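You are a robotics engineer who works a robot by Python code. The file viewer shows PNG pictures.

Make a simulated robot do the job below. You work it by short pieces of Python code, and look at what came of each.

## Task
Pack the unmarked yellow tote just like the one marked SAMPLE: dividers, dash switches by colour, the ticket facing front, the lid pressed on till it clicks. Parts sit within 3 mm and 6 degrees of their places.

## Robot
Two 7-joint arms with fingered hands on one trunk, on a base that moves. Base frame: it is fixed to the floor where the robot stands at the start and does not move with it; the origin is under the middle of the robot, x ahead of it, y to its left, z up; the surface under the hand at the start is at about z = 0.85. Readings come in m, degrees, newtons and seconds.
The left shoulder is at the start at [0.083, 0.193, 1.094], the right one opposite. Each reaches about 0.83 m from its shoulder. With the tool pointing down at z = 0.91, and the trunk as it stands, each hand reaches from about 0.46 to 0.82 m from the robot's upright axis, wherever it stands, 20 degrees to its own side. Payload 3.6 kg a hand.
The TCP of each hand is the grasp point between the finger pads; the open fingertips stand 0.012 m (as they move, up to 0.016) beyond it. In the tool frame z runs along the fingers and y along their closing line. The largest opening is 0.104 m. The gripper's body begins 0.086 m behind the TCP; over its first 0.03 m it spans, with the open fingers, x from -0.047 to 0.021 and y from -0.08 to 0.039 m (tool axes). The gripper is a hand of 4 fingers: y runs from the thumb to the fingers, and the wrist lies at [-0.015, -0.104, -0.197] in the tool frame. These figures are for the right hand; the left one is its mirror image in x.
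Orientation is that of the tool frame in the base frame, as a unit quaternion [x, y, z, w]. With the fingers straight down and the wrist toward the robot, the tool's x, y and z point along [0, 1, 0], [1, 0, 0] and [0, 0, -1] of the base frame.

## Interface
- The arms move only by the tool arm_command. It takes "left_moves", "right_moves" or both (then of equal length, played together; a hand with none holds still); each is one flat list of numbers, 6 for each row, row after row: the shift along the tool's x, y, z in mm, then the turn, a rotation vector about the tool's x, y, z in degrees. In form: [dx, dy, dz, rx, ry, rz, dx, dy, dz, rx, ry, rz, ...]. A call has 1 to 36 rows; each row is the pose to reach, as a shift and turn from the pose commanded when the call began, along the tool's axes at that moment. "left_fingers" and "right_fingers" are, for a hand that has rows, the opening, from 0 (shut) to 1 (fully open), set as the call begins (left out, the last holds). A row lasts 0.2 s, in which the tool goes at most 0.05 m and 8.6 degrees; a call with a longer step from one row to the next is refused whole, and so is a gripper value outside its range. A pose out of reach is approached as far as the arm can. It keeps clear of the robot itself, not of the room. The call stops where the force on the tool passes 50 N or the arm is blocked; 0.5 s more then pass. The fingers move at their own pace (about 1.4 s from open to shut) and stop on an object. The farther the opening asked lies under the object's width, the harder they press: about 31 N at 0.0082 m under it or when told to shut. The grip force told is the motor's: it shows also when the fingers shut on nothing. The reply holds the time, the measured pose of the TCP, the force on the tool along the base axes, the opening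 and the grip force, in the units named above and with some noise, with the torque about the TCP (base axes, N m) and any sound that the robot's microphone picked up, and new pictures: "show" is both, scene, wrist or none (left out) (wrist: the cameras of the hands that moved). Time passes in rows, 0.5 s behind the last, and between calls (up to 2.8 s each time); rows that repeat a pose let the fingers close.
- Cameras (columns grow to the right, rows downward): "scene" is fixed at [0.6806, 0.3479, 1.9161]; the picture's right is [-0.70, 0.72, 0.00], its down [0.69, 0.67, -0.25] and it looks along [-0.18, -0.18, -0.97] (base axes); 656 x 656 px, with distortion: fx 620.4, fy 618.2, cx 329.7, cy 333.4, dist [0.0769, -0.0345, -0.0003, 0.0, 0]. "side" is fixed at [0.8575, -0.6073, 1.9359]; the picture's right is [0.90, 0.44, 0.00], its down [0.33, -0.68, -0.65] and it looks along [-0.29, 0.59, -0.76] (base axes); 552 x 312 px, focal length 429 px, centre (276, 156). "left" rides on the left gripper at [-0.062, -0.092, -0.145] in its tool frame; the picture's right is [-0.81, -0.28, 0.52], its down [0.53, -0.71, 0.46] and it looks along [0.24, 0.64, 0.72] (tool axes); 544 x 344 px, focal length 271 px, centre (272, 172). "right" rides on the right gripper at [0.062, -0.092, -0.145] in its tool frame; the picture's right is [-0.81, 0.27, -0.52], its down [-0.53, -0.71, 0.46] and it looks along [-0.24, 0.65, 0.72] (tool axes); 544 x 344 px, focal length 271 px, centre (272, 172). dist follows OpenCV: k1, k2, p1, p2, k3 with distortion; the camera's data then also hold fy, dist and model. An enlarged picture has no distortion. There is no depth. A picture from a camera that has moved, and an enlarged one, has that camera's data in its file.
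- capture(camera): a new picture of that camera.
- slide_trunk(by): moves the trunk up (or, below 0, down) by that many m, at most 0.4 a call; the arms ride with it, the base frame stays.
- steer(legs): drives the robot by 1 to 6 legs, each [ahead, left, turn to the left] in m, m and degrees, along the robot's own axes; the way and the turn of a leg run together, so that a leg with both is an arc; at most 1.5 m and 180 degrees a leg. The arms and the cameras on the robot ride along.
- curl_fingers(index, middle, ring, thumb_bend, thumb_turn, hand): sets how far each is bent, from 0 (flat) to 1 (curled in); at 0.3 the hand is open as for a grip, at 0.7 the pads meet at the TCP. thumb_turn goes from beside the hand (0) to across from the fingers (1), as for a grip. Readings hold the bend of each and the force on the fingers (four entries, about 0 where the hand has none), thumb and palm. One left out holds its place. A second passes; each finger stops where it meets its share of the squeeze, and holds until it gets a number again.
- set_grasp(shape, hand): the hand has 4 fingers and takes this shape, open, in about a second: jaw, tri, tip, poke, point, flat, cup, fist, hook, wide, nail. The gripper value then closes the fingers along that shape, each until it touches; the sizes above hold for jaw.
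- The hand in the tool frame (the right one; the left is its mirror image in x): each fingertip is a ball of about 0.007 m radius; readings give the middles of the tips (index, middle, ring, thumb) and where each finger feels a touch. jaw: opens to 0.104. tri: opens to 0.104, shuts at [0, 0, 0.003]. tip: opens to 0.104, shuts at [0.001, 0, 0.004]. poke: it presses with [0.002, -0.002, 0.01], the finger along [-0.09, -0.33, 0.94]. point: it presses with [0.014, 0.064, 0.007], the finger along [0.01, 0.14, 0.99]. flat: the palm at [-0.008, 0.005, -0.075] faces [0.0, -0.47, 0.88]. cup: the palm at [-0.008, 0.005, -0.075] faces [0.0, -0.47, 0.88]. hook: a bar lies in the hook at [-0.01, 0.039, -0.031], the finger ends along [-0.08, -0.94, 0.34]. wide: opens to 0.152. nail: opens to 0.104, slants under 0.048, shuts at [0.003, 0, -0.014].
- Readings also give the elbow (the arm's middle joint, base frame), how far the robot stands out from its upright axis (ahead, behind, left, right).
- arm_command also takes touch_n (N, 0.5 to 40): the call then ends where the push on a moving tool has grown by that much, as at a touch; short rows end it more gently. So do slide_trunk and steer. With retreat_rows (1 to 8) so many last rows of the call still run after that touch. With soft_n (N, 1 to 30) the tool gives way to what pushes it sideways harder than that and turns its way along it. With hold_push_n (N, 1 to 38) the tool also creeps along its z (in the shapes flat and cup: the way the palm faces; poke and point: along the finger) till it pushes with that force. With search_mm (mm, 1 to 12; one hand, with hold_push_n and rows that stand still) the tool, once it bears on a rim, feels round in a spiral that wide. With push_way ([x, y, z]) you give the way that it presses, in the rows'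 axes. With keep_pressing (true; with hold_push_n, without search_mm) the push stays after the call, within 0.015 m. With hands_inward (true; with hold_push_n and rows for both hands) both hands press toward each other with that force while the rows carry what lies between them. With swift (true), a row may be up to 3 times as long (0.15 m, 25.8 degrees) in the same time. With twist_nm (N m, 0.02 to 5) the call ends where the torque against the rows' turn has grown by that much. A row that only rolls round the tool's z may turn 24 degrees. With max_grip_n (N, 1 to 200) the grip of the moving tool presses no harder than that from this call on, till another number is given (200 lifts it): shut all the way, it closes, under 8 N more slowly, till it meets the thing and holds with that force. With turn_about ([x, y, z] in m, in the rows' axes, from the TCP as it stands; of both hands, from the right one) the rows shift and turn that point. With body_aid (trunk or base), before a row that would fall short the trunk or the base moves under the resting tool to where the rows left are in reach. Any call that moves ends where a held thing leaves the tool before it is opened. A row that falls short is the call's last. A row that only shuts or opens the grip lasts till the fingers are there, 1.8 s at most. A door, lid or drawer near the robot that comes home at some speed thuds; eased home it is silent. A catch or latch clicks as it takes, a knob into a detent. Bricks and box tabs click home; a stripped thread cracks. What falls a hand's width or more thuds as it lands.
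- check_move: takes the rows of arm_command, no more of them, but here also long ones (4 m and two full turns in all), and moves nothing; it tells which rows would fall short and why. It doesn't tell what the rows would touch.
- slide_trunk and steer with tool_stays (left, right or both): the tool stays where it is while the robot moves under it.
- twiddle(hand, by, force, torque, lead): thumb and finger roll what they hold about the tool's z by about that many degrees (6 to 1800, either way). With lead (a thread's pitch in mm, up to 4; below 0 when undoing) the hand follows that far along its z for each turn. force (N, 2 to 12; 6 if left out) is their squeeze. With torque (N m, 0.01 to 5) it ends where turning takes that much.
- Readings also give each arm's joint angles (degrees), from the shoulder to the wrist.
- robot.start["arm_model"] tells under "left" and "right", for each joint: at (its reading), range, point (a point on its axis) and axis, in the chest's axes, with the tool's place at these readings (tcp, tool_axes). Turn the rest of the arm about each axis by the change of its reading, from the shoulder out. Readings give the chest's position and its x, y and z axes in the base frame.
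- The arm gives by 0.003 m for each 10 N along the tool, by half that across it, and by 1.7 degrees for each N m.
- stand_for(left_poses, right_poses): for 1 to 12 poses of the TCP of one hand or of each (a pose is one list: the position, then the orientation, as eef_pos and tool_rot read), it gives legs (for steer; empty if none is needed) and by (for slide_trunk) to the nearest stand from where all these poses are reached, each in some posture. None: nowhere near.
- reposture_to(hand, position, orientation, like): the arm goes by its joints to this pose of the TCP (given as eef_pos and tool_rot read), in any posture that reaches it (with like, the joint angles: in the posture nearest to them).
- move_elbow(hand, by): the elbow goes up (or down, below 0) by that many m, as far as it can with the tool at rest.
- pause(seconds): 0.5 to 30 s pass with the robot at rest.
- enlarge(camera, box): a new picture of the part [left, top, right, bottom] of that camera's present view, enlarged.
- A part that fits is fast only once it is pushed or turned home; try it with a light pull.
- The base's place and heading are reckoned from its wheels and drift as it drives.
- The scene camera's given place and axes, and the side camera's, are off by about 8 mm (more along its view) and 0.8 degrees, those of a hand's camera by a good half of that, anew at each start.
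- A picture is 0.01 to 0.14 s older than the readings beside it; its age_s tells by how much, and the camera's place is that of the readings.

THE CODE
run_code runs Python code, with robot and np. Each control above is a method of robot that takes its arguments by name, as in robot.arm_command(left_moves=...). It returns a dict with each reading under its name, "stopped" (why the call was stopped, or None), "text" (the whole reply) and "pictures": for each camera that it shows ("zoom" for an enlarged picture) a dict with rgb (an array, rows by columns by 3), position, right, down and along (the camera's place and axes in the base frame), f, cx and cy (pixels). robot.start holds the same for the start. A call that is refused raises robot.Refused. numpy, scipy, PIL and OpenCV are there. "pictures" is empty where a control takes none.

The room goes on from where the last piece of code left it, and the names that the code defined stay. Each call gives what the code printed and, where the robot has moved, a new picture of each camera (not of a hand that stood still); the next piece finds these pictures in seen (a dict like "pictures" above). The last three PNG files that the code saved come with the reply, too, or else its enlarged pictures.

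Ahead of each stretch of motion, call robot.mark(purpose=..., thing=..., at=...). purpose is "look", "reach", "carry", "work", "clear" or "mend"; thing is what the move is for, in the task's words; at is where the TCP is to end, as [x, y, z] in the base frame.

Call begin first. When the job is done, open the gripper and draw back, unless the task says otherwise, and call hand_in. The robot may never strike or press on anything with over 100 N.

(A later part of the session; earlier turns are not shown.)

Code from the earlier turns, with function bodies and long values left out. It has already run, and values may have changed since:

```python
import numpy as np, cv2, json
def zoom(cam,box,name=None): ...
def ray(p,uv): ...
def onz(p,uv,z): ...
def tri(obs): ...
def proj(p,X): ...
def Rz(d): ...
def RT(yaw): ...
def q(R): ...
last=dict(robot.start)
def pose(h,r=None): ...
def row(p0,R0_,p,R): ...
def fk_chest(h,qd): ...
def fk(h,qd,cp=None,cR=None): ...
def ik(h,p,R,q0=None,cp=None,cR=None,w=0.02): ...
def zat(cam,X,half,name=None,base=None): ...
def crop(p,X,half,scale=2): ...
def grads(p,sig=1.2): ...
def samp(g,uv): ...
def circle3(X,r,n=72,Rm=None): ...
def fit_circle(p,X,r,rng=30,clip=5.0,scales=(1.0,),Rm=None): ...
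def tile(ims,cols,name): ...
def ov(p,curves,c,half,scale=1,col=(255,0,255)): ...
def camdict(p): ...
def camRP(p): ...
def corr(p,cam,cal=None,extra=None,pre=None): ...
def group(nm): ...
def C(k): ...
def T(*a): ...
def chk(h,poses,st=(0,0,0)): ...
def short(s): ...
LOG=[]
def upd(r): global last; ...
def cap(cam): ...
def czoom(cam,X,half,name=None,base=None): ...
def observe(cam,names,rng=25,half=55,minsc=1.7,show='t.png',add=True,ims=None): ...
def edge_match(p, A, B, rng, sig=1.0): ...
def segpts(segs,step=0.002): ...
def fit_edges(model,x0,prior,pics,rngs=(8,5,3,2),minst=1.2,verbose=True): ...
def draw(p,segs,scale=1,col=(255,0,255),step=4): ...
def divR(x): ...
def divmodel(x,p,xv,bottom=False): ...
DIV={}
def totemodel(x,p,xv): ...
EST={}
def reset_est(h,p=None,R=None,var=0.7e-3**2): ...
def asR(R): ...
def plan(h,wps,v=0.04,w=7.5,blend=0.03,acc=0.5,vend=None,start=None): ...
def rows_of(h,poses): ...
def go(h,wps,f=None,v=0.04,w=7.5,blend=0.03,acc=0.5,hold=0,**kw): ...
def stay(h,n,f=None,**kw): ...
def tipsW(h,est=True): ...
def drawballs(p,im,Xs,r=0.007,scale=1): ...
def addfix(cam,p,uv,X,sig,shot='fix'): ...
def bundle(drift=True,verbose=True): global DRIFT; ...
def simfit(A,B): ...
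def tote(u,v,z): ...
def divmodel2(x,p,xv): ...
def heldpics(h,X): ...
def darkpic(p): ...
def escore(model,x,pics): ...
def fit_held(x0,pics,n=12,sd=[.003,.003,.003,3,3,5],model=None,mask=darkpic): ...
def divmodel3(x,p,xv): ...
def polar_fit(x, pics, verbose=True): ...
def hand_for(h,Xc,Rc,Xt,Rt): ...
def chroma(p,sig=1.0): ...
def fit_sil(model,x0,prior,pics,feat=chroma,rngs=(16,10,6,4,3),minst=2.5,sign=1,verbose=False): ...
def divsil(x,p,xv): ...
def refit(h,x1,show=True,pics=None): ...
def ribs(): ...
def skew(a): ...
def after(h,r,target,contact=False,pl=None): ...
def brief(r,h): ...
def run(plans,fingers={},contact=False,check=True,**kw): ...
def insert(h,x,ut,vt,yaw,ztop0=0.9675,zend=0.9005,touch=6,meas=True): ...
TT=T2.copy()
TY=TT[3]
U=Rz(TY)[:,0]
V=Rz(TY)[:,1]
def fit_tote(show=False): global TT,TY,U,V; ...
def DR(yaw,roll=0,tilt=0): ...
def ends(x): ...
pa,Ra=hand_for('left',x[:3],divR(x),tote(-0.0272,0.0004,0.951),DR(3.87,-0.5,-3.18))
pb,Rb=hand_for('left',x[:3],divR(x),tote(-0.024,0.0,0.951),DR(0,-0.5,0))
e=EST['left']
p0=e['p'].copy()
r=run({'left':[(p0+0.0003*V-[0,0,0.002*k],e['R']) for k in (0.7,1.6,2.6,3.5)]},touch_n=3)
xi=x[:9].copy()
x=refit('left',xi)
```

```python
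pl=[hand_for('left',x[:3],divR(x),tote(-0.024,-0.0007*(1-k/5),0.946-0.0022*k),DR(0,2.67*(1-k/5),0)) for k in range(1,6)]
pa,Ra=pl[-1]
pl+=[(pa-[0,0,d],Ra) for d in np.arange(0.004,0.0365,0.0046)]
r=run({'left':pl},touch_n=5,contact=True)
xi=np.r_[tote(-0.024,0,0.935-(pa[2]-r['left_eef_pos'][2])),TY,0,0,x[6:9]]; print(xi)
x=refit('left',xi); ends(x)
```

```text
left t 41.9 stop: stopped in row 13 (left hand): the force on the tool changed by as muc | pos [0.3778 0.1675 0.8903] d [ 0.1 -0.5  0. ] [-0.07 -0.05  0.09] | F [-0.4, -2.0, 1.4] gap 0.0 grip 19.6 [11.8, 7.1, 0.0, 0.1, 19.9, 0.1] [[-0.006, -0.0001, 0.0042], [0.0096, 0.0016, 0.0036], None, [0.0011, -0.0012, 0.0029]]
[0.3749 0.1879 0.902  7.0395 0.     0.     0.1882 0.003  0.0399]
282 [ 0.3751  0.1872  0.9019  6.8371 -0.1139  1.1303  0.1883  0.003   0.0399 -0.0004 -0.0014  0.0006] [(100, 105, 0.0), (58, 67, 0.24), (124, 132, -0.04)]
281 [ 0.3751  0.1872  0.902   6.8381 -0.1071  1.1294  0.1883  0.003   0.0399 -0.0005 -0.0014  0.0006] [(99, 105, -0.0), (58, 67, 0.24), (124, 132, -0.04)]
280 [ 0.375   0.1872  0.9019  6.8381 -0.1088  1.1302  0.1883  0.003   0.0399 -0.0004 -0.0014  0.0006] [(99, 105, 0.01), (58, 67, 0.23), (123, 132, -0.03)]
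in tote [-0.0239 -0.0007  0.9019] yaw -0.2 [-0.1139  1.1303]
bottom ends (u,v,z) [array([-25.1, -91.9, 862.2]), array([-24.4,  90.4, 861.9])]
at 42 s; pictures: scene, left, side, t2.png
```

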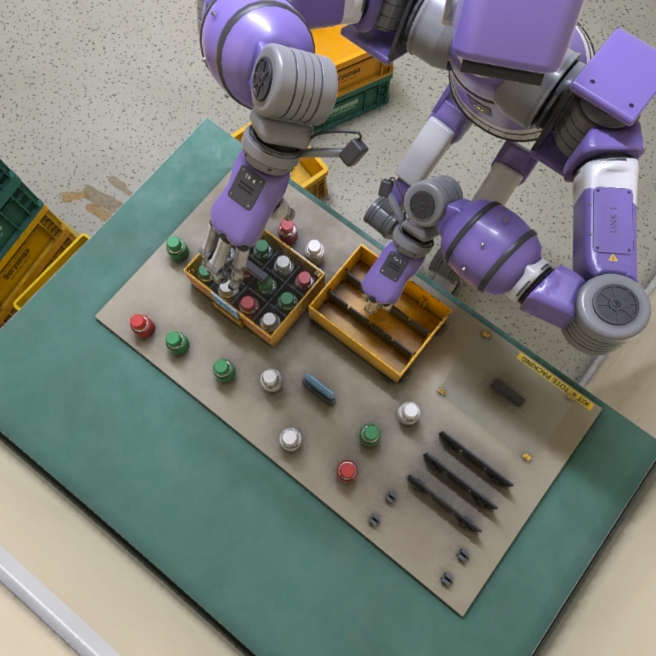

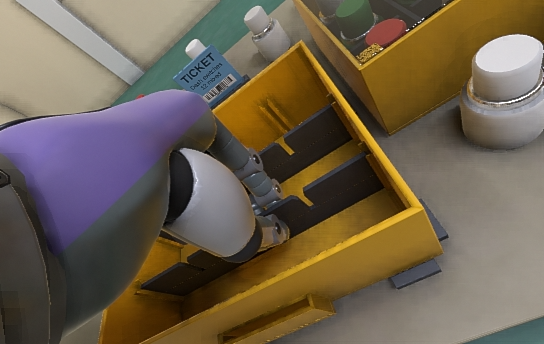

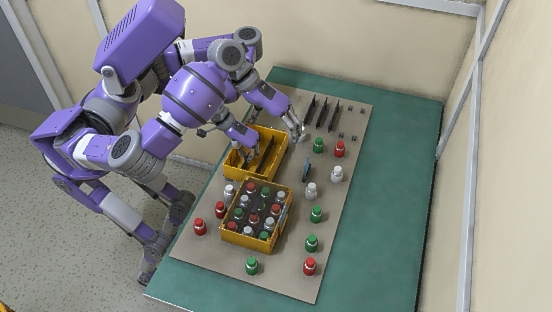

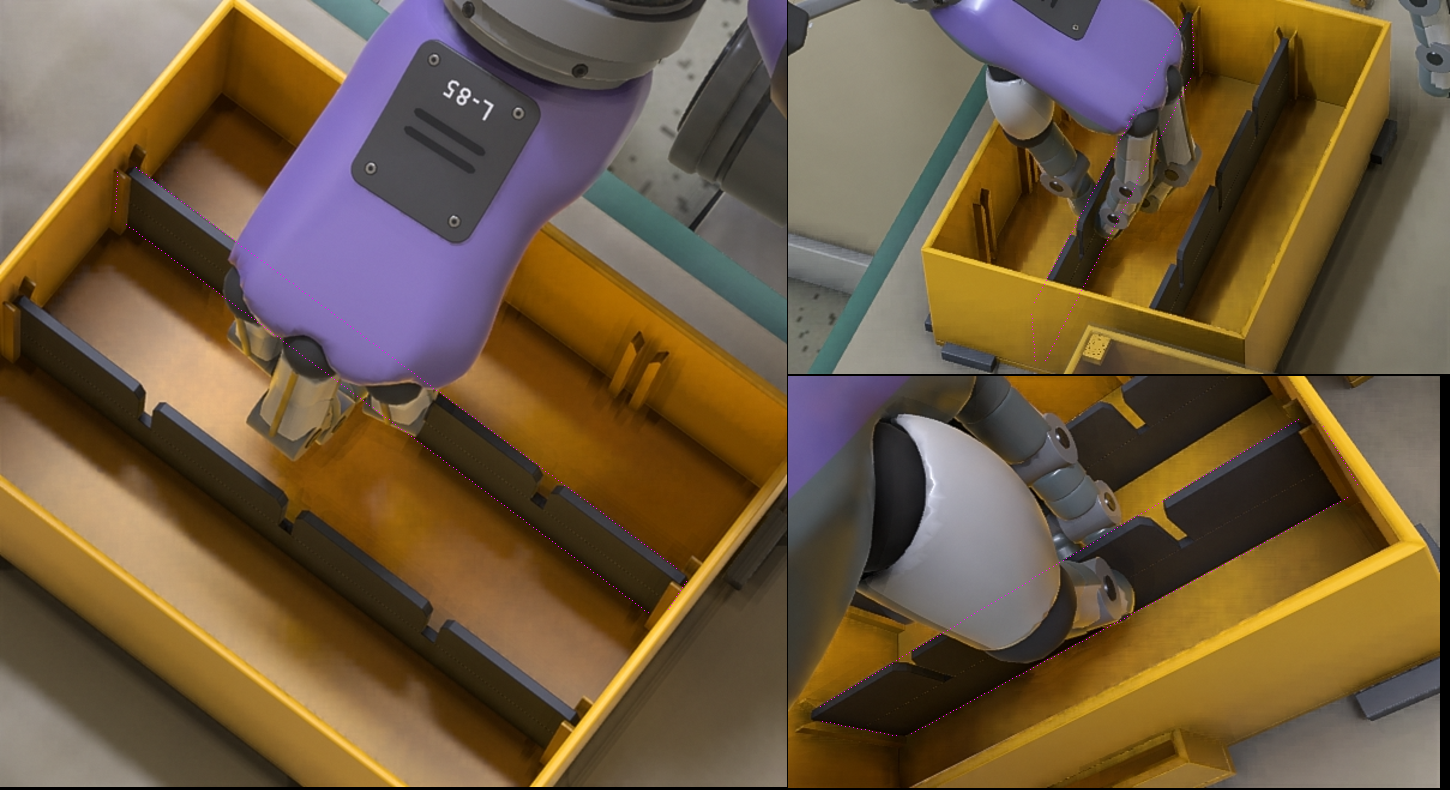

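```python
robot.mark(purpose='clear',thing='second long divider',at=list(EST['left']['p']+[0,0,0.06]))
r=stay('left',1,f=0.12,contact=True)
G=np.r_[DIV['S1'][:2],0]+0.0015*U
robot.mark(purpose='reach',thing='short divider',at=[*G[:2],0.894])
p0=EST['left']['p']
r=go('left',[(p0+[0,0,0.075],None,0.025),(G+[-0.03,-0.04,0.965],7.0),(G+[0,0,0.94],7.0,0.012),(G+[0,0,0.894],7.0)],f=None)
print(r['left_fingertips'])
```

```text
left t 43.3 stop:  | pos [0.3773 0.1676 0.8898] d [-0.4 -0.4 -0.5] [0.16 0.06 0.01] | F [-0.3, -0.05, 0.46] gap 0.013 grip 0.0 [0.1, 0.1, 0.0, 0.0, 0.0, 0.0] 
left t 46.5 stop:  | pos [0.5537 0.4878 0.894 ] d [-0.3 -0.1 -0. ] [0.07 0.07 0.03] | F [0.9, -0.3, 0.2] gap 0.013 grip 0.0 [0.1, 0.1, 0.0, 0.0, 0.0, 0.1] 
[[-0.0095, 0.0128, 0.004], [0.0094, 0.0136, 0.0032], [0.0244, -0.0071, -0.0562], [-0.0003, -0.0139, 0.003]]
at 46 s; pictures: scene, left, side
```

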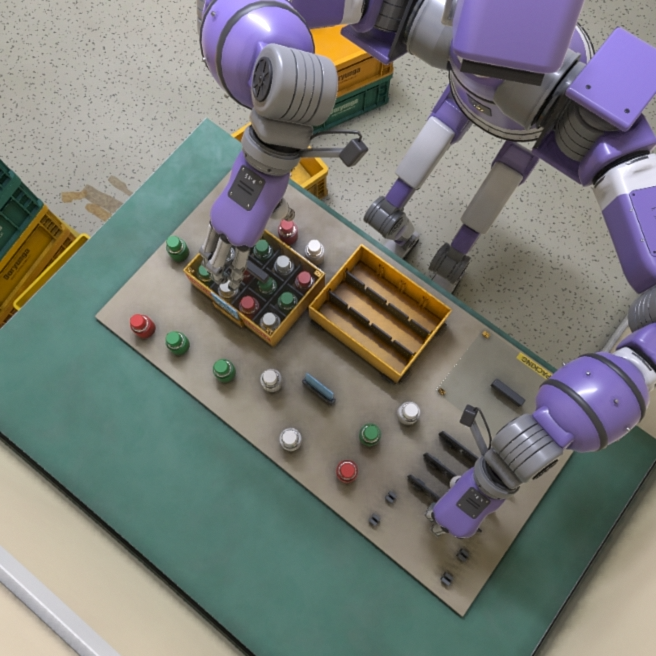

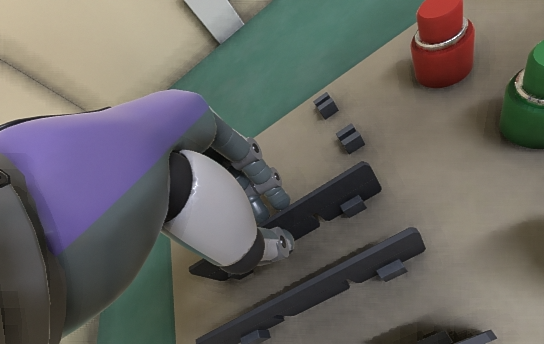

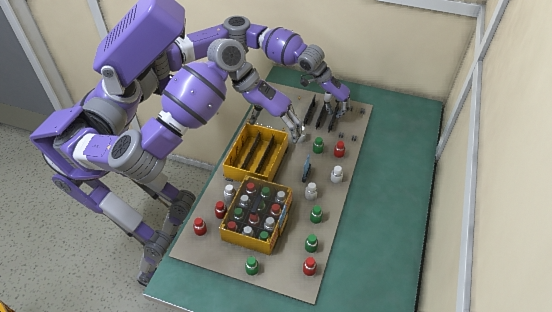

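```python
print('elbow',np.array(last['left_elbow'])@V,last['stands out'])
fit_tote()
czoom('scene',tote(0,0,0.9),72,'a.png')
r=stay('left',3,f=0.002,max_grip_n=20,contact=True)
print(r['left_fingertips'],r['left_bend'])
```

```text
elbow 0.4895254772892642 [0.713, 0.279, 0.507, 0.347]
tote moved (u,v) mm [-0.   0.5 -0. ] yaw -0.19 score 409 [0.3986 0.1914 0.925  6.8526]
left t 48.0 stop:  | pos [0.5548 0.4872 0.8919] d [ 0.8 -0.7 -2.1] [0.07 0.07 0.2 ] | F [0.05, 0.23, 0.18] gap 0.0 grip 19.7 [9.8, 8.5, 0.0, 0.0, 18.2, 0.0] [[-0.0104, 0.0006, 0.0035], [0.0071, 0.0012, 0.003], None, [0.0004, -0.0021, 0.0033]]
[[-0.01, 0.0047, 0.0041], [0.0066, 0.0052, 0.0031], [0.0246, -0.0067, -0.0602], [0.0003, -0.0068, 0.0022]] [0.7, 0.71, 0.99, 0.7, 1.0]
at 48 s; pictures: scene, left, side, a.png
```

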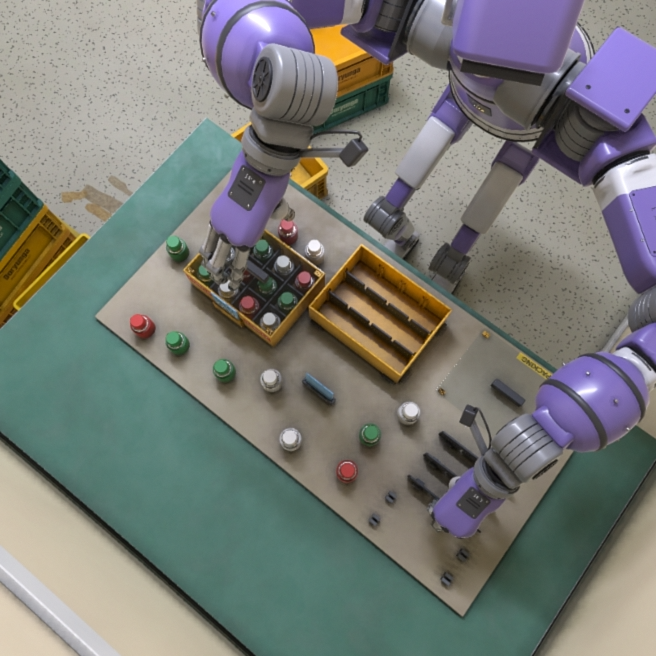

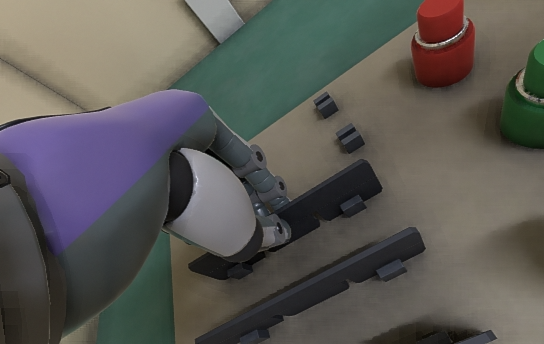

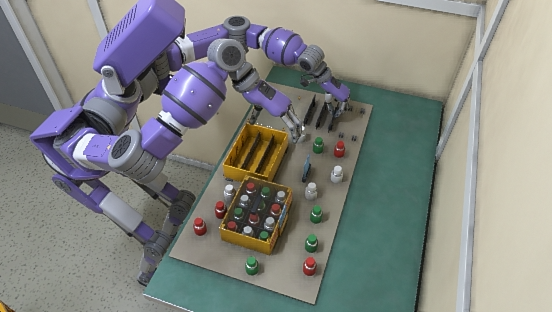

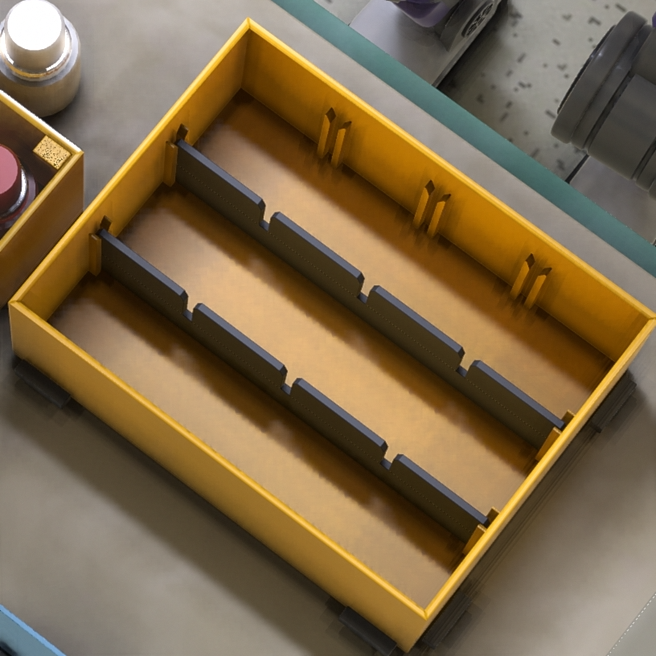

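```python
G=EST['left']['p'].copy()
tgt=tote(0,-0.049,0.968)
robot.mark(purpose='carry',thing='short divider',at=list(tote(0,-0.049,0.896)))
r=go('left',[(G+[0,0,0.075],None,0.025),(G+[-0.05,-0.09,0.097],TY-25),(tgt+[0.01,0.04,0.017],TY-86),(tgt,TY-90)],v=0.04,w=8)
Rl=EST['left']['R']
x0=np.r_[EST['left']['p']-0.001*Rl[:,1]+[0,0,0.006],TY-90,0,0,0.1400,0.003,0.040]
x=refit('left',x0); ends(x)
print(r['left_fingertips'],r['left_joint angles'],'elbow',np.array(last['left_elbow'])@V)
```

```text
left t 51.6 stop:  | pos [0.4034 0.143  0.9673] d [-0.6  0.2 -0.3] [-0.02  0.01 -0.16] | F [-0.2, 0.4, -0.5] gap 0.0 grip 19.5 [8.9, 7.9, 0.0, 0.0, 16.9, 0.0] [[-0.0067, 0.0011, 0.0037], [0.0085, 0.0019, 0.003], None, [0.0006, -0.0025, 0.0032]]
291 [  0.4058   0.1432   0.9731 -82.3705   1.683    4.2296   0.1399   0.003    0.04     0.0002   0.0012  -0.001 ] [(72, 74, 0.13), (101, 102, 0.24), (118, 118, 0.01)]
291 [  0.4058   0.1432   0.9731 -82.3668   1.6858   4.2295   0.1399   0.003    0.04     0.0002   0.0012  -0.001 ] [(72, 74, 0.24), (101, 102, 0.24), (118, 118, 0.0)]
291 [  0.4058   0.1432   0.9731 -82.3688   1.6856   4.2212   0.1399   0.003    0.04     0.0002   0.0012  -0.001 ] [(72, 74, 0.13), (101, 102, 0.24), (118, 118, 0.01)]
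in tote [ 0.0014 -0.0486  0.9731] yaw -89.22 [1.683  4.2296]
bottom ends (u,v,z) [array([-64.4, -46.4, 931.3]), array([ 69.5, -44.9, 935.3])]
[[-0.0072, 0.0057, 0.0041], [0.009, 0.0052, 0.0025], [0.0251, -0.0037, -0.0651], [0.0003, -0.0068, 0.0022]] [123.5, 43.8, -78.7, 105.7, 111.2, -68.5, -29.4] elbow 0.43738265953554156
at 52 s; pictures: scene, left, side, t2.png
```

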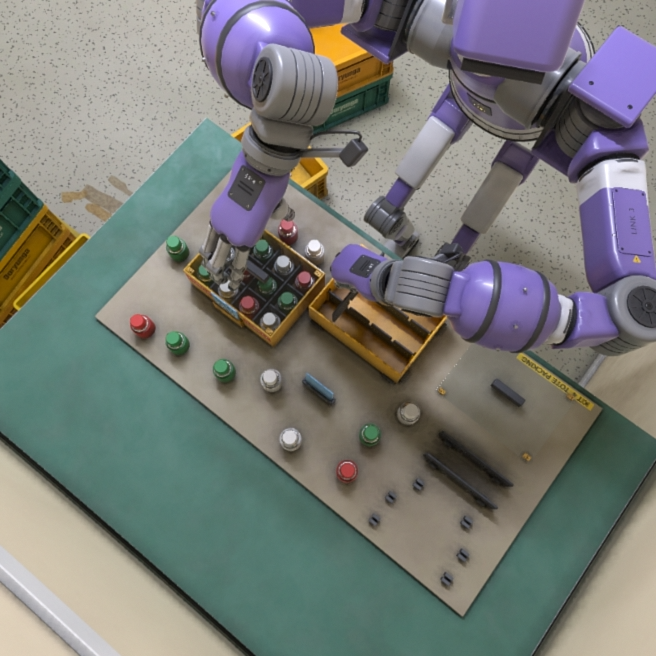

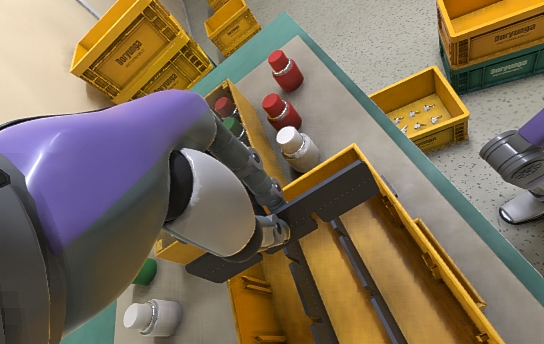

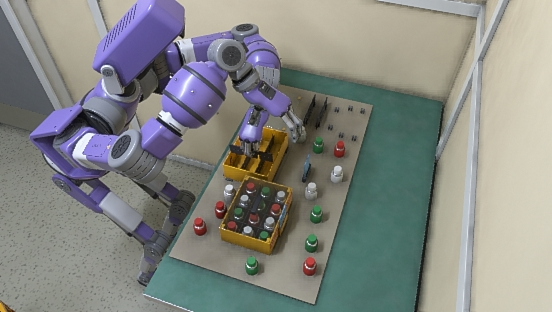

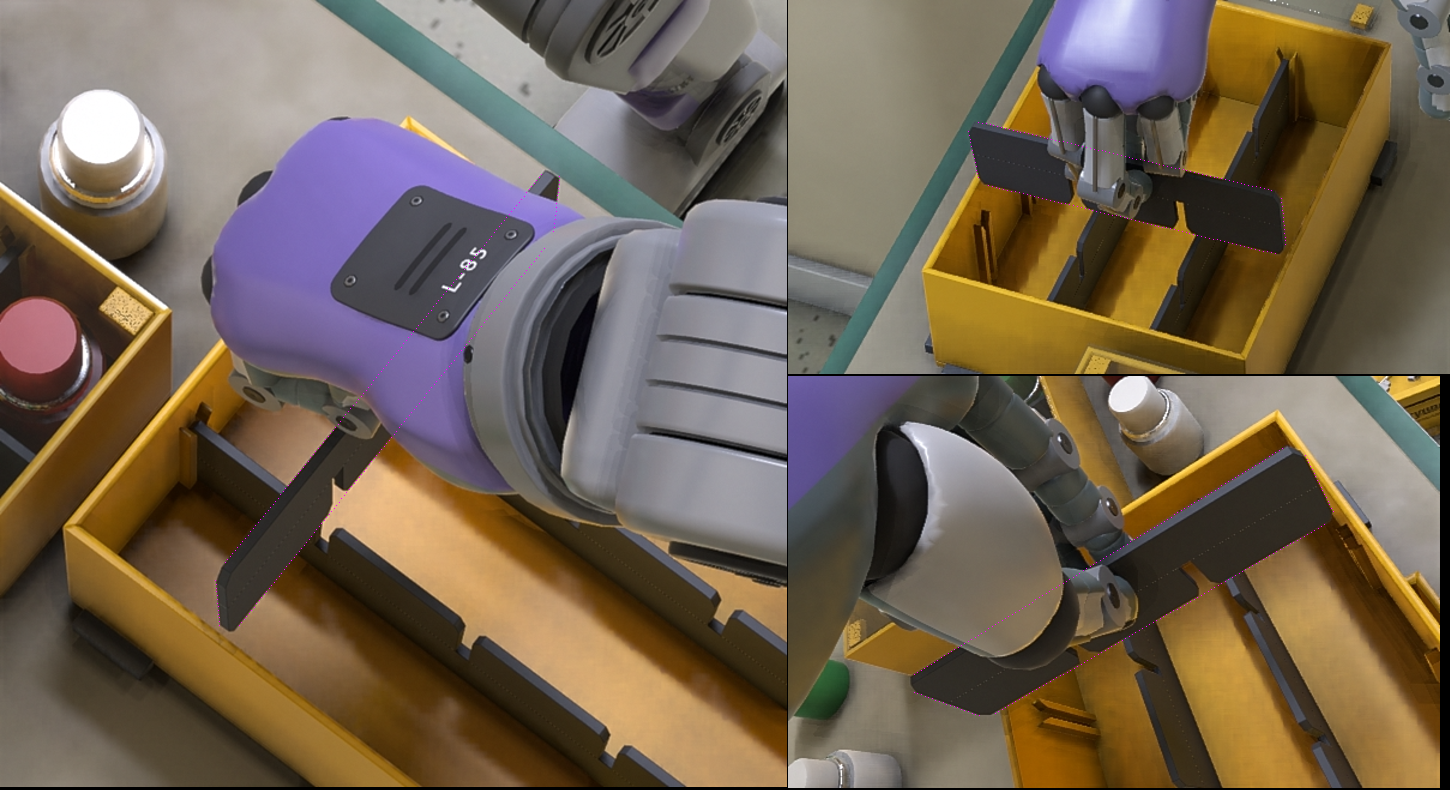

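```python
observe('left',['r1','r2','w1','w2','g3'],rng=20,half=60,show='t.png')
def align(h,x,u,v,yaw,ztop,speed=0.004,touch=3,down=None,show=True):
    # first square up at the present height (or on the first mm), then go straight down
    z0=x[2]; 
    zc=max(ztop,z0-0.0015) if down is None else down
    pa,Ra=hand_for(h,x[:3],divR(x),tote(u,v,zc),DR(yaw))
    pl=plan(h,[(pa,Ra)],v=0.006,w=2.5,acc=2)
    d=zc-ztop; n=int(np.ceil(d/speed-1e-6))
    pl+=[(pa-[0,0,d*k/n],Ra) for k in range(1,n+1)]
    r=run({h:pl},touch_n=touch,contact=ztop<0.91)
    z=ztop+(r[h+'_eef_pos'][2]-pl[-1][0][2] if r['stopped'] else 0)
    y=refit(h,np.r_[tote(u,v,z),TY+yaw,0,0,x[6:9]],show=show); ends(y); return y,r
x,r=align('left',x,0,-0.048,-90,0.9675,down=0.9675)
```

```text
left6 r1 off mm [0.2 1.3] r 10.49 sc 2.64
left6 r2 off mm [0.3 1.4] r 10.49 sc 2.49
left6 w1 off mm [0.3 1.6] r 10.6 sc 3.36
left6 w2 off mm [0.7 1.8] r 10.49 sc 2.5
left6 g3 off mm [2.  4.6] r 10.81 sc 0.06
left t 52.7 stop:  | pos [0.4023 0.1434 0.9625] d [-0.1  0.4  0.3] [ 0.2  -0.19  0.31] | F [0.2, -0.8, -1.1] gap 0.0001 grip 19.7 [10.3, 8.5, 0.1, 0.0, 18.9, 0.1] [[-0.0082, 0.0011, 0.0027], [0.0108, 0.0009, 0.004], None, [0.0011, -0.0021, 0.0028]]
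303 [  0.4064   0.144    0.969  -84.9444  -1.2614   0.1412   0.1399   0.003    0.04    -0.0001  -0.0009   0.0002] [(76, 78, 0.02), (110, 114, 0.02), (117, 117, -0.0)]
303 [  0.4063   0.144    0.969  -84.9455  -1.2624   0.1415   0.1399   0.003    0.04    -0.0001  -0.0009   0.0002] [(76, 78, 0.01), (110, 114, 0.02), (117, 117, 0.01)]
303 [  0.4063   0.144    0.969  -84.9464  -1.2616   0.1395   0.1399   0.003    0.04    -0.0001  -0.0009   0.0002] [(76, 78, 0.02), (110, 114, 0.03), (117, 117, 0.01)]
in tote [ 0.002  -0.0479  0.969 ] yaw -91.8 [-1.2614  0.1412]
bottom ends (u,v,z) [array([-65.8, -45.7, 930.6]), array([ 68. , -49.9, 927.6])]
at 53 s; pictures: scene, left, side, t.png, t2.png
```

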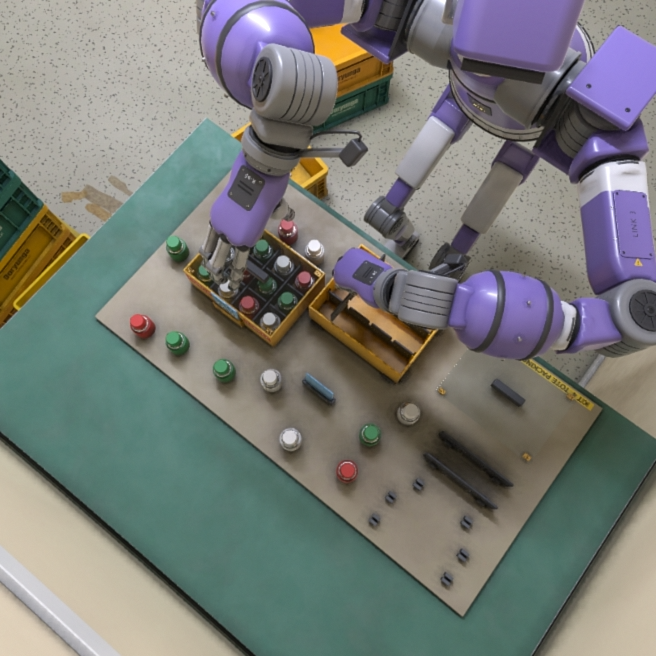

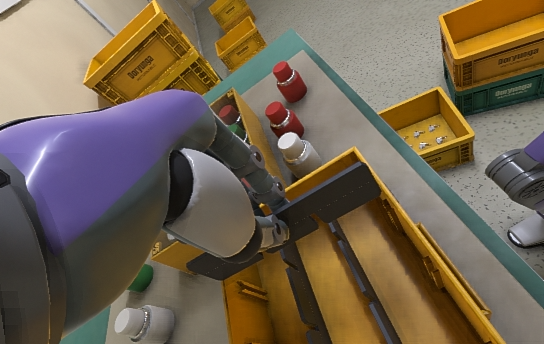

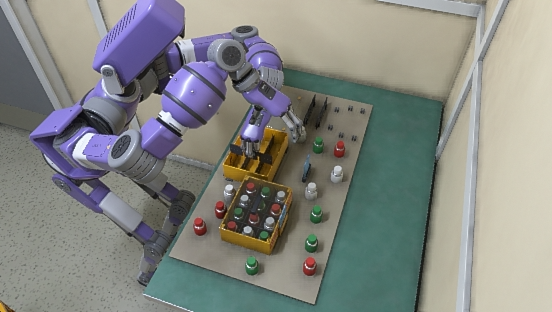

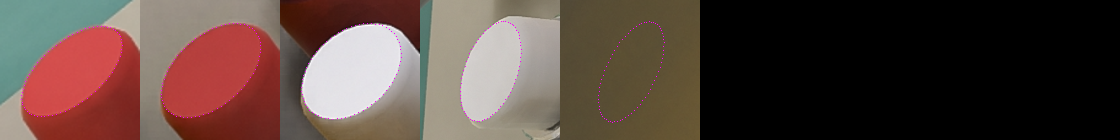

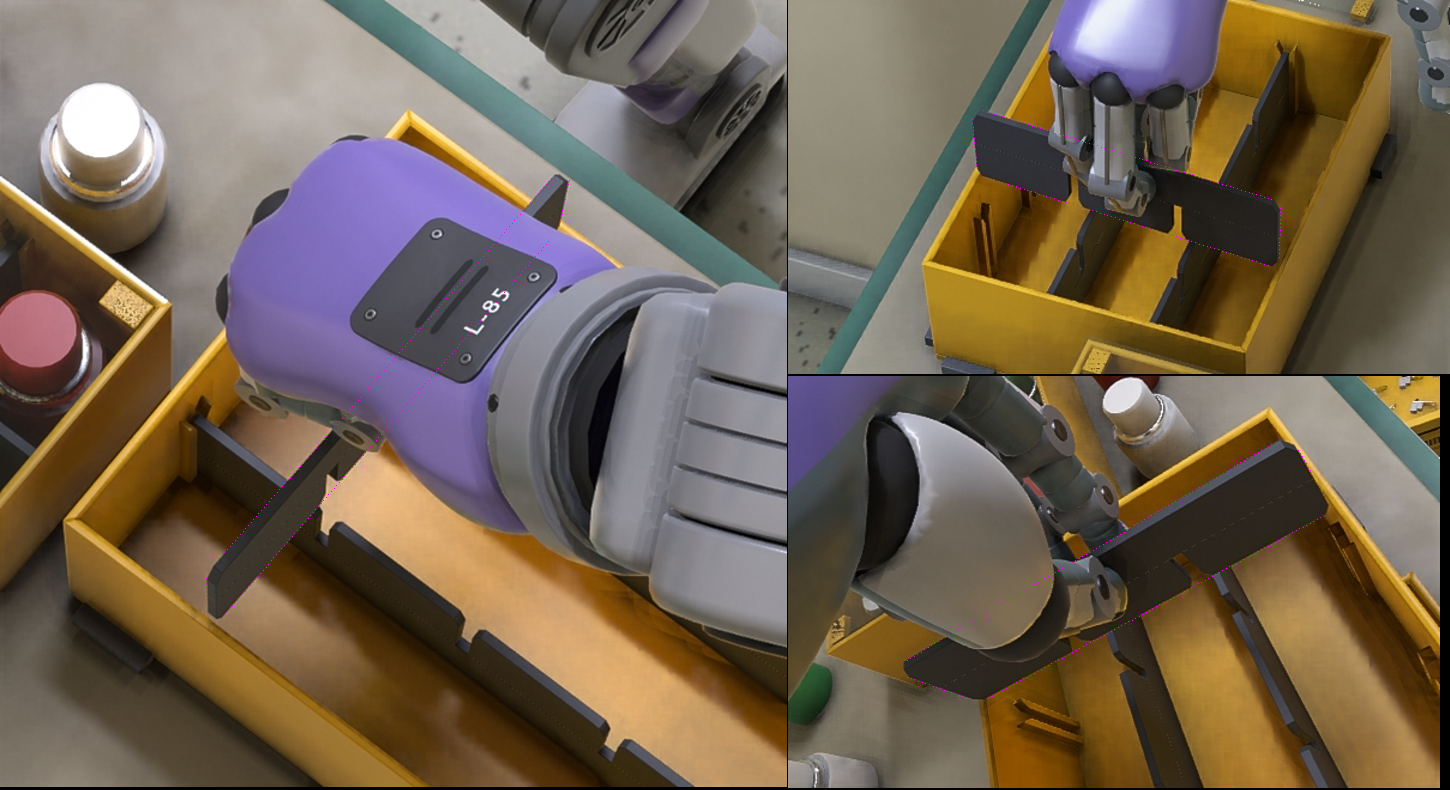

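```python
print(last['left_fingertips'])
x,r=align('left',x,0,-0.048,-90,0.9505)
print(r['left_fingertips'])
```

```text
[[-0.0086, 0.0054, 0.0036], [0.0108, 0.0054, 0.0032], [0.0251, -0.0037, -0.0651], [0.0, -0.0073, 0.0017]]
left t 54.6 stop:  | pos [0.4004 0.1433 0.9434] d [-0.1  0.5 -0.1] [ 0.03  0.18 -0.17] | F [0.1, -0.2, -0.1] gap 0.0001 grip 19.5 [10.4, 8.5, 0.1, 0.0, 18.8, 0.0] [[-0.0073, 0.0001, 0.0027], [0.0112, 0.0012, 0.003], None, [0.0008, -0.0023, 0.0022]]
304 [  0.4034   0.1436   0.95   -84.0383  -0.6004  -0.2456   0.1399   0.003    0.0399  -0.      -0.0007   0.    ] [(74, 75, -0.02), (119, 123, 0.08), (111, 113, 0.03)]
304 [  0.4034   0.1436   0.95   -84.035   -0.5979  -0.244    0.1399   0.003    0.0399  -0.      -0.0007   0.    ] [(74, 75, -0.0), (119, 123, 0.08), (111, 113, 0.03)]
303 [  0.4034   0.1436   0.95   -84.0353  -0.5986  -0.2484   0.1399   0.003    0.0399  -0.      -0.0007   0.    ] [(74, 75, -0.01), (118, 122, 0.09), (111, 113, 0.04)]
in tote [-0.001 -0.048  0.95 ] yaw -90.89 [-0.6004 -0.2456]
bottom ends (u,v,z) [array([-68.3, -47.2, 910.8]), array([ 65.5, -49.2, 909.4])]
[[-0.0086, 0.0054, 0.0036], [0.011, 0.0053, 0.0036], [0.0251, -0.0037, -0.0651], [0.0, -0.0073, 0.0017]]
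at 55 s; pictures: scene, left, side, t2.png
```

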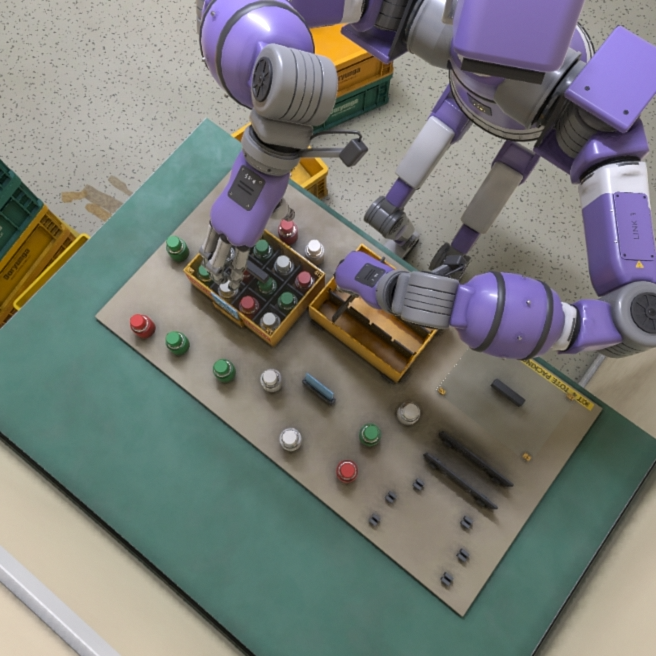

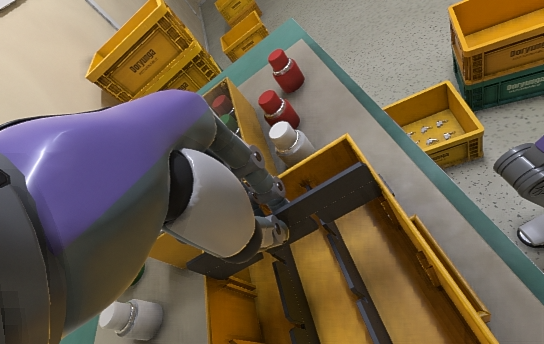

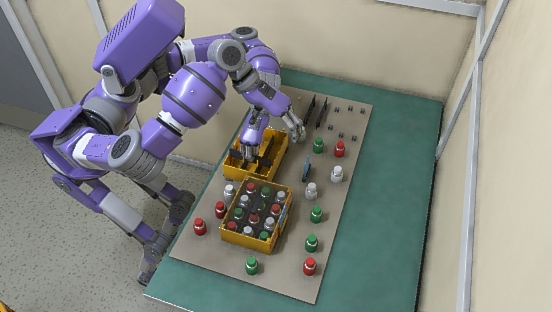

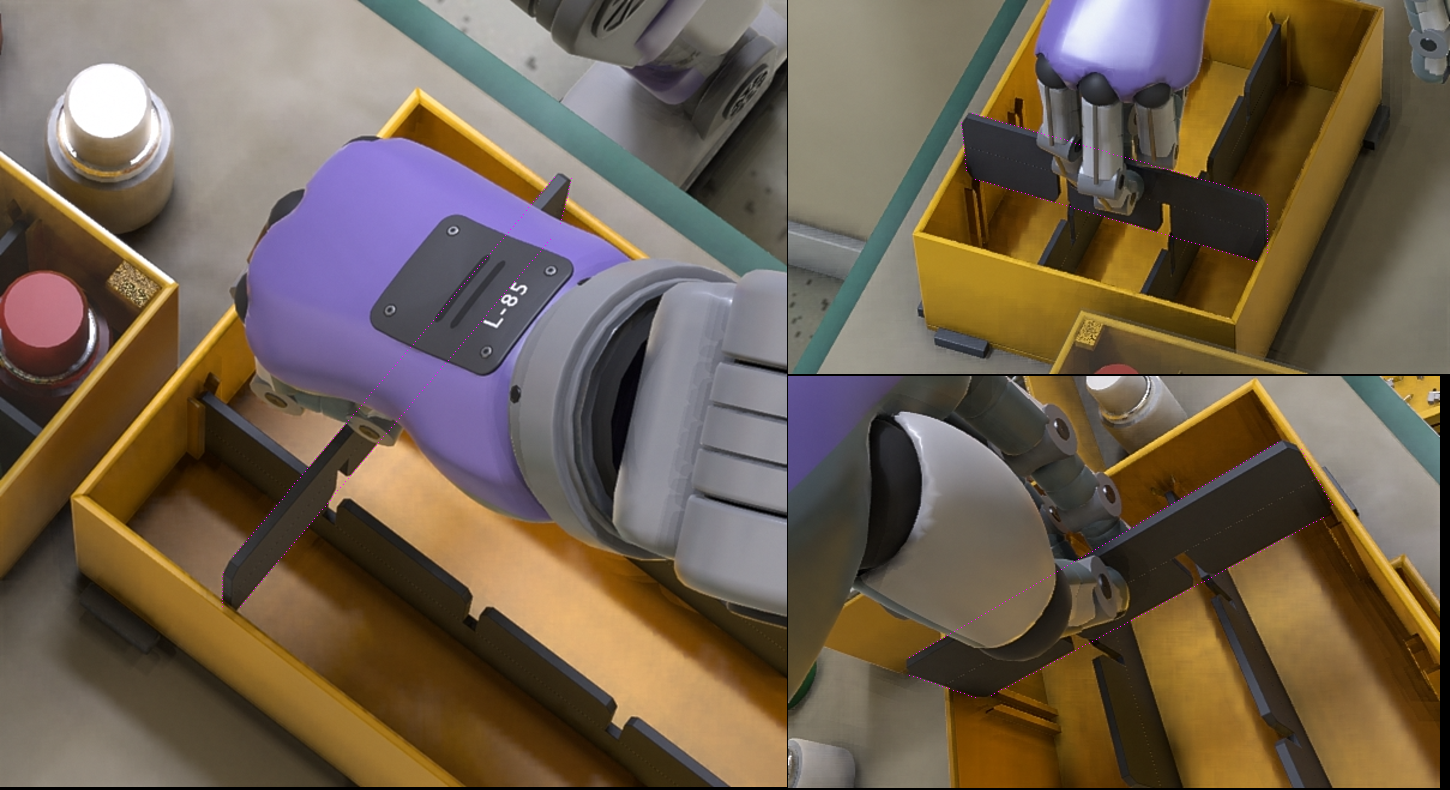

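```python
x,r=align('left',x,0,-0.048,-90,0.8995,speed=0.0045,touch=6)
print(r['left_fingertips'],r['left_touch'])
```

```text
left t 57.9 stop: stopped in row 12 (left hand): the force on the tool changed by as muc | pos [0.4019 0.1415 0.8965] d [ 0.3 -1.4  0. ] [-0.34 -0.03  0.01] | F [-0.6, 0.6, 0.9] gap 0.0001 grip 20.1 [10.1, 8.2, 0.1, 0.0, 18.5, 0.1] [[-0.0083, -0.0005, 0.0028], [0.0115, 0.0018, 0.0033], None, [0.0006, -0.0025, 0.0028]]
232 [  0.4023   0.1425   0.9035 -83.1017  -0.1037   0.264    0.1399   0.0029   0.0399  -0.0008   0.0012  -0.0008] [(44, 45, 0.05), (113, 116, 0.24), (75, 82, 0.09)]
230 [  0.4022   0.1425   0.9035 -83.0945  -0.1084   0.2677   0.1399   0.0029   0.0399  -0.0008   0.0012  -0.0008] [(44, 45, 0.03), (112, 115, 0.23), (74, 82, 0.09)]
230 [  0.4022   0.1425   0.9035 -83.0924  -0.1057   0.245    0.1399   0.0029   0.0399  -0.0008   0.0012  -0.0008] [(44, 45, 0.07), (112, 115, 0.25), (74, 82, 0.04)]
in tote [-0.0022 -0.0489  0.9035] yaw -89.95 [-0.1037  0.264 ]
bottom ends (u,v,z) [array([-69.2, -48.8, 863.8]), array([ 64.7, -48.7, 863.5])]
[[-0.0077, 0.0037, 0.0024], [0.0117, 0.0055, 0.0032], [0.0251, -0.0037, -0.0651], [0.0021, -0.0078, 0.0029]] [[-0.0083, -0.0005, 0.0028], [0.0115, 0.0018, 0.0033], None, [0.0006, -0.0025, 0.0028]]
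at 58 s; pictures: scene, left, side, t2.png
```

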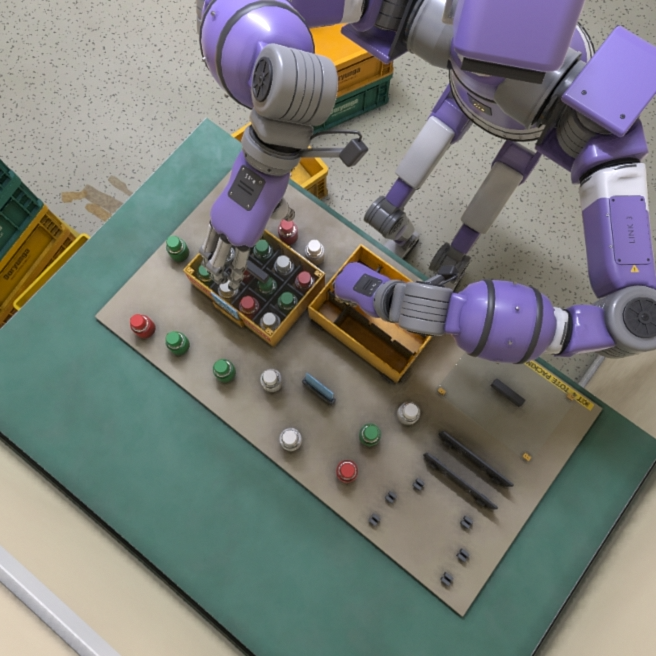

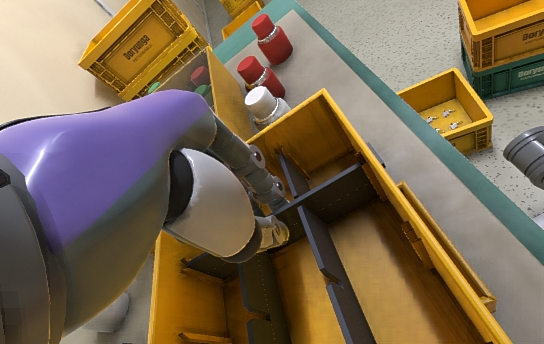

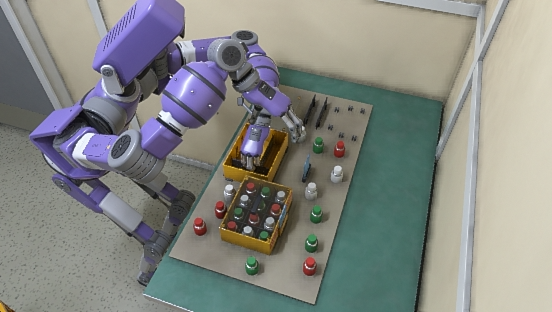

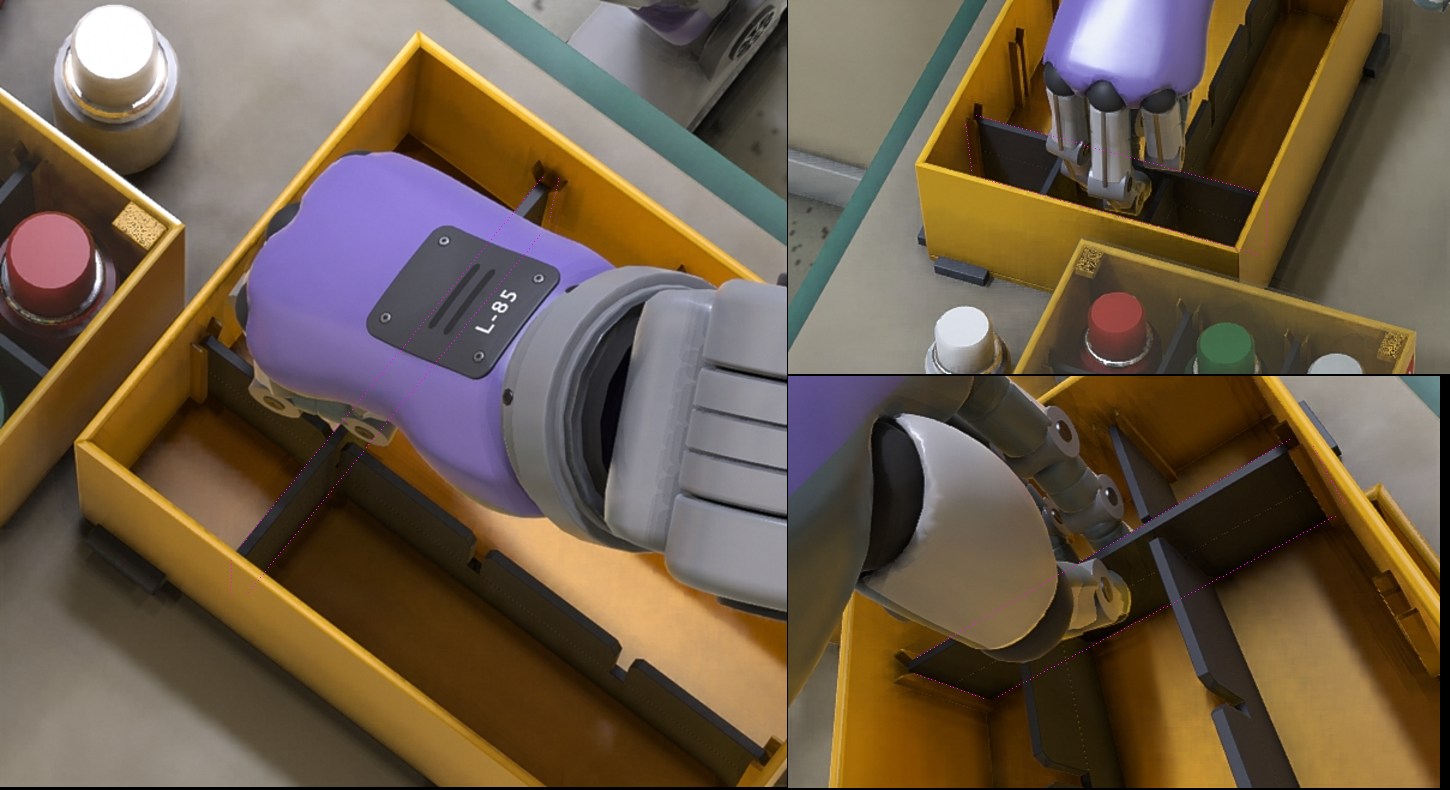

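```python
robot.mark(purpose='clear',thing='short divider',at=list(EST['left']['p']+[0,0,0.06]))
r=stay('left',1,f=0.115,contact=True)
G=np.r_[DIV['S2'][:2],0]+0.001*U
robot.mark(purpose='reach',thing='second short divider',at=[*G[:2],0.893])
p0=EST['left']['p']
r=go('left',[(p0+[0,0,0.07],None,0.025),(G+[-0.02,-0.04,0.965],4.0),(G+[0,0,0.94],7.0,0.012),(G+[0,0,0.893],7.0)],w=8)
print(r['left_fingertips'],'elbow',np.array(last['left_elbow'])@V)
bundle()
fit_tote(True)
```

```text
left t 59.4 stop:  | pos [0.4019 0.1413 0.896 ] d [ 0.3 -1.6 -0.5] [-0.34 -0.03  0.01] | F [0.24, 0.18, 0.79] gap 0.0124 grip 0.0 [0.0, 0.0, 0.1, 0.0, 0.0, 0.1] 
left t 63.2 stop:  | pos [0.508  0.4828 0.8919] d [-0.7  0.3 -0.3] [-0.04 -0.23  0.02] | F [0.5, -0.4, -0.9] gap 0.013 grip 0.0 [0.0, 0.0, 0.0, 0.0, 0.0, 0.0] 
[[-0.0089, 0.0136, 0.0047], [0.0083, 0.013, 0.0031], [0.0255, -0.0073, -0.055], [0.0007, -0.0142, 0.0032]] elbow 0.5173257021320322
cost 58.9 n 92 rms mm 0.26
scene [ -2.4   3.6 -15.3] [ 0.36  0.08 -1.07]
side [ 2.1 -2.2  6.8] [ 0.43 -0.05 -0.13]
left [-3.4  1.4  3.6] [-0.23  0.6   0.28]
right [-1.3 -0.3  5.4] [0.03 0.03 0.25]
drift [-0.0005  0.0008 -0.0001] point sd mm [0.8 0.8 0.9]
worst [('fix', 'side', 'tip', 1.18), ('fix', 'side', 'tip', 1.08), ('fix', 'scene', 'tip', 0.86), ('scene0', 'scene', 'r4', 0.78), ('scene0', 'scene', 'pL1', 0.47), ('left4', 'left', 'pL1', 0.47), ('fix', 'left', 'tip', 0.45)]
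  left0 [-0.1  0.4  0.1] [-0.03  0.01 -0.01]
  left1 [-0.3 -0.2  0.3] [ 0.02 -0.02  0.03]
  left4 [ 0.2  0.5 -0.5] [-0.02  0.02  0.01]
  left5 [ 0.5 -0.3  0.4] [ 0.02  0.07 -0.02]
  left6 [-0.1 -0.5 -0.2] [ 0.01 -0.02  0.02]
  right0 [-0.1  0.4  0.8] [-0.05  0.01 -0.01]
  right2 [ 0.1 -0.4 -0.7] [ 0.06 -0.01  0.03]
tote moved (u,v) mm [ 0.9 -0.2 -0.2] yaw 0.15 score 410 [0.3995 0.1913 0.9248 7.0017]
at 63 s; pictures: scene, left, side, t3.png
```

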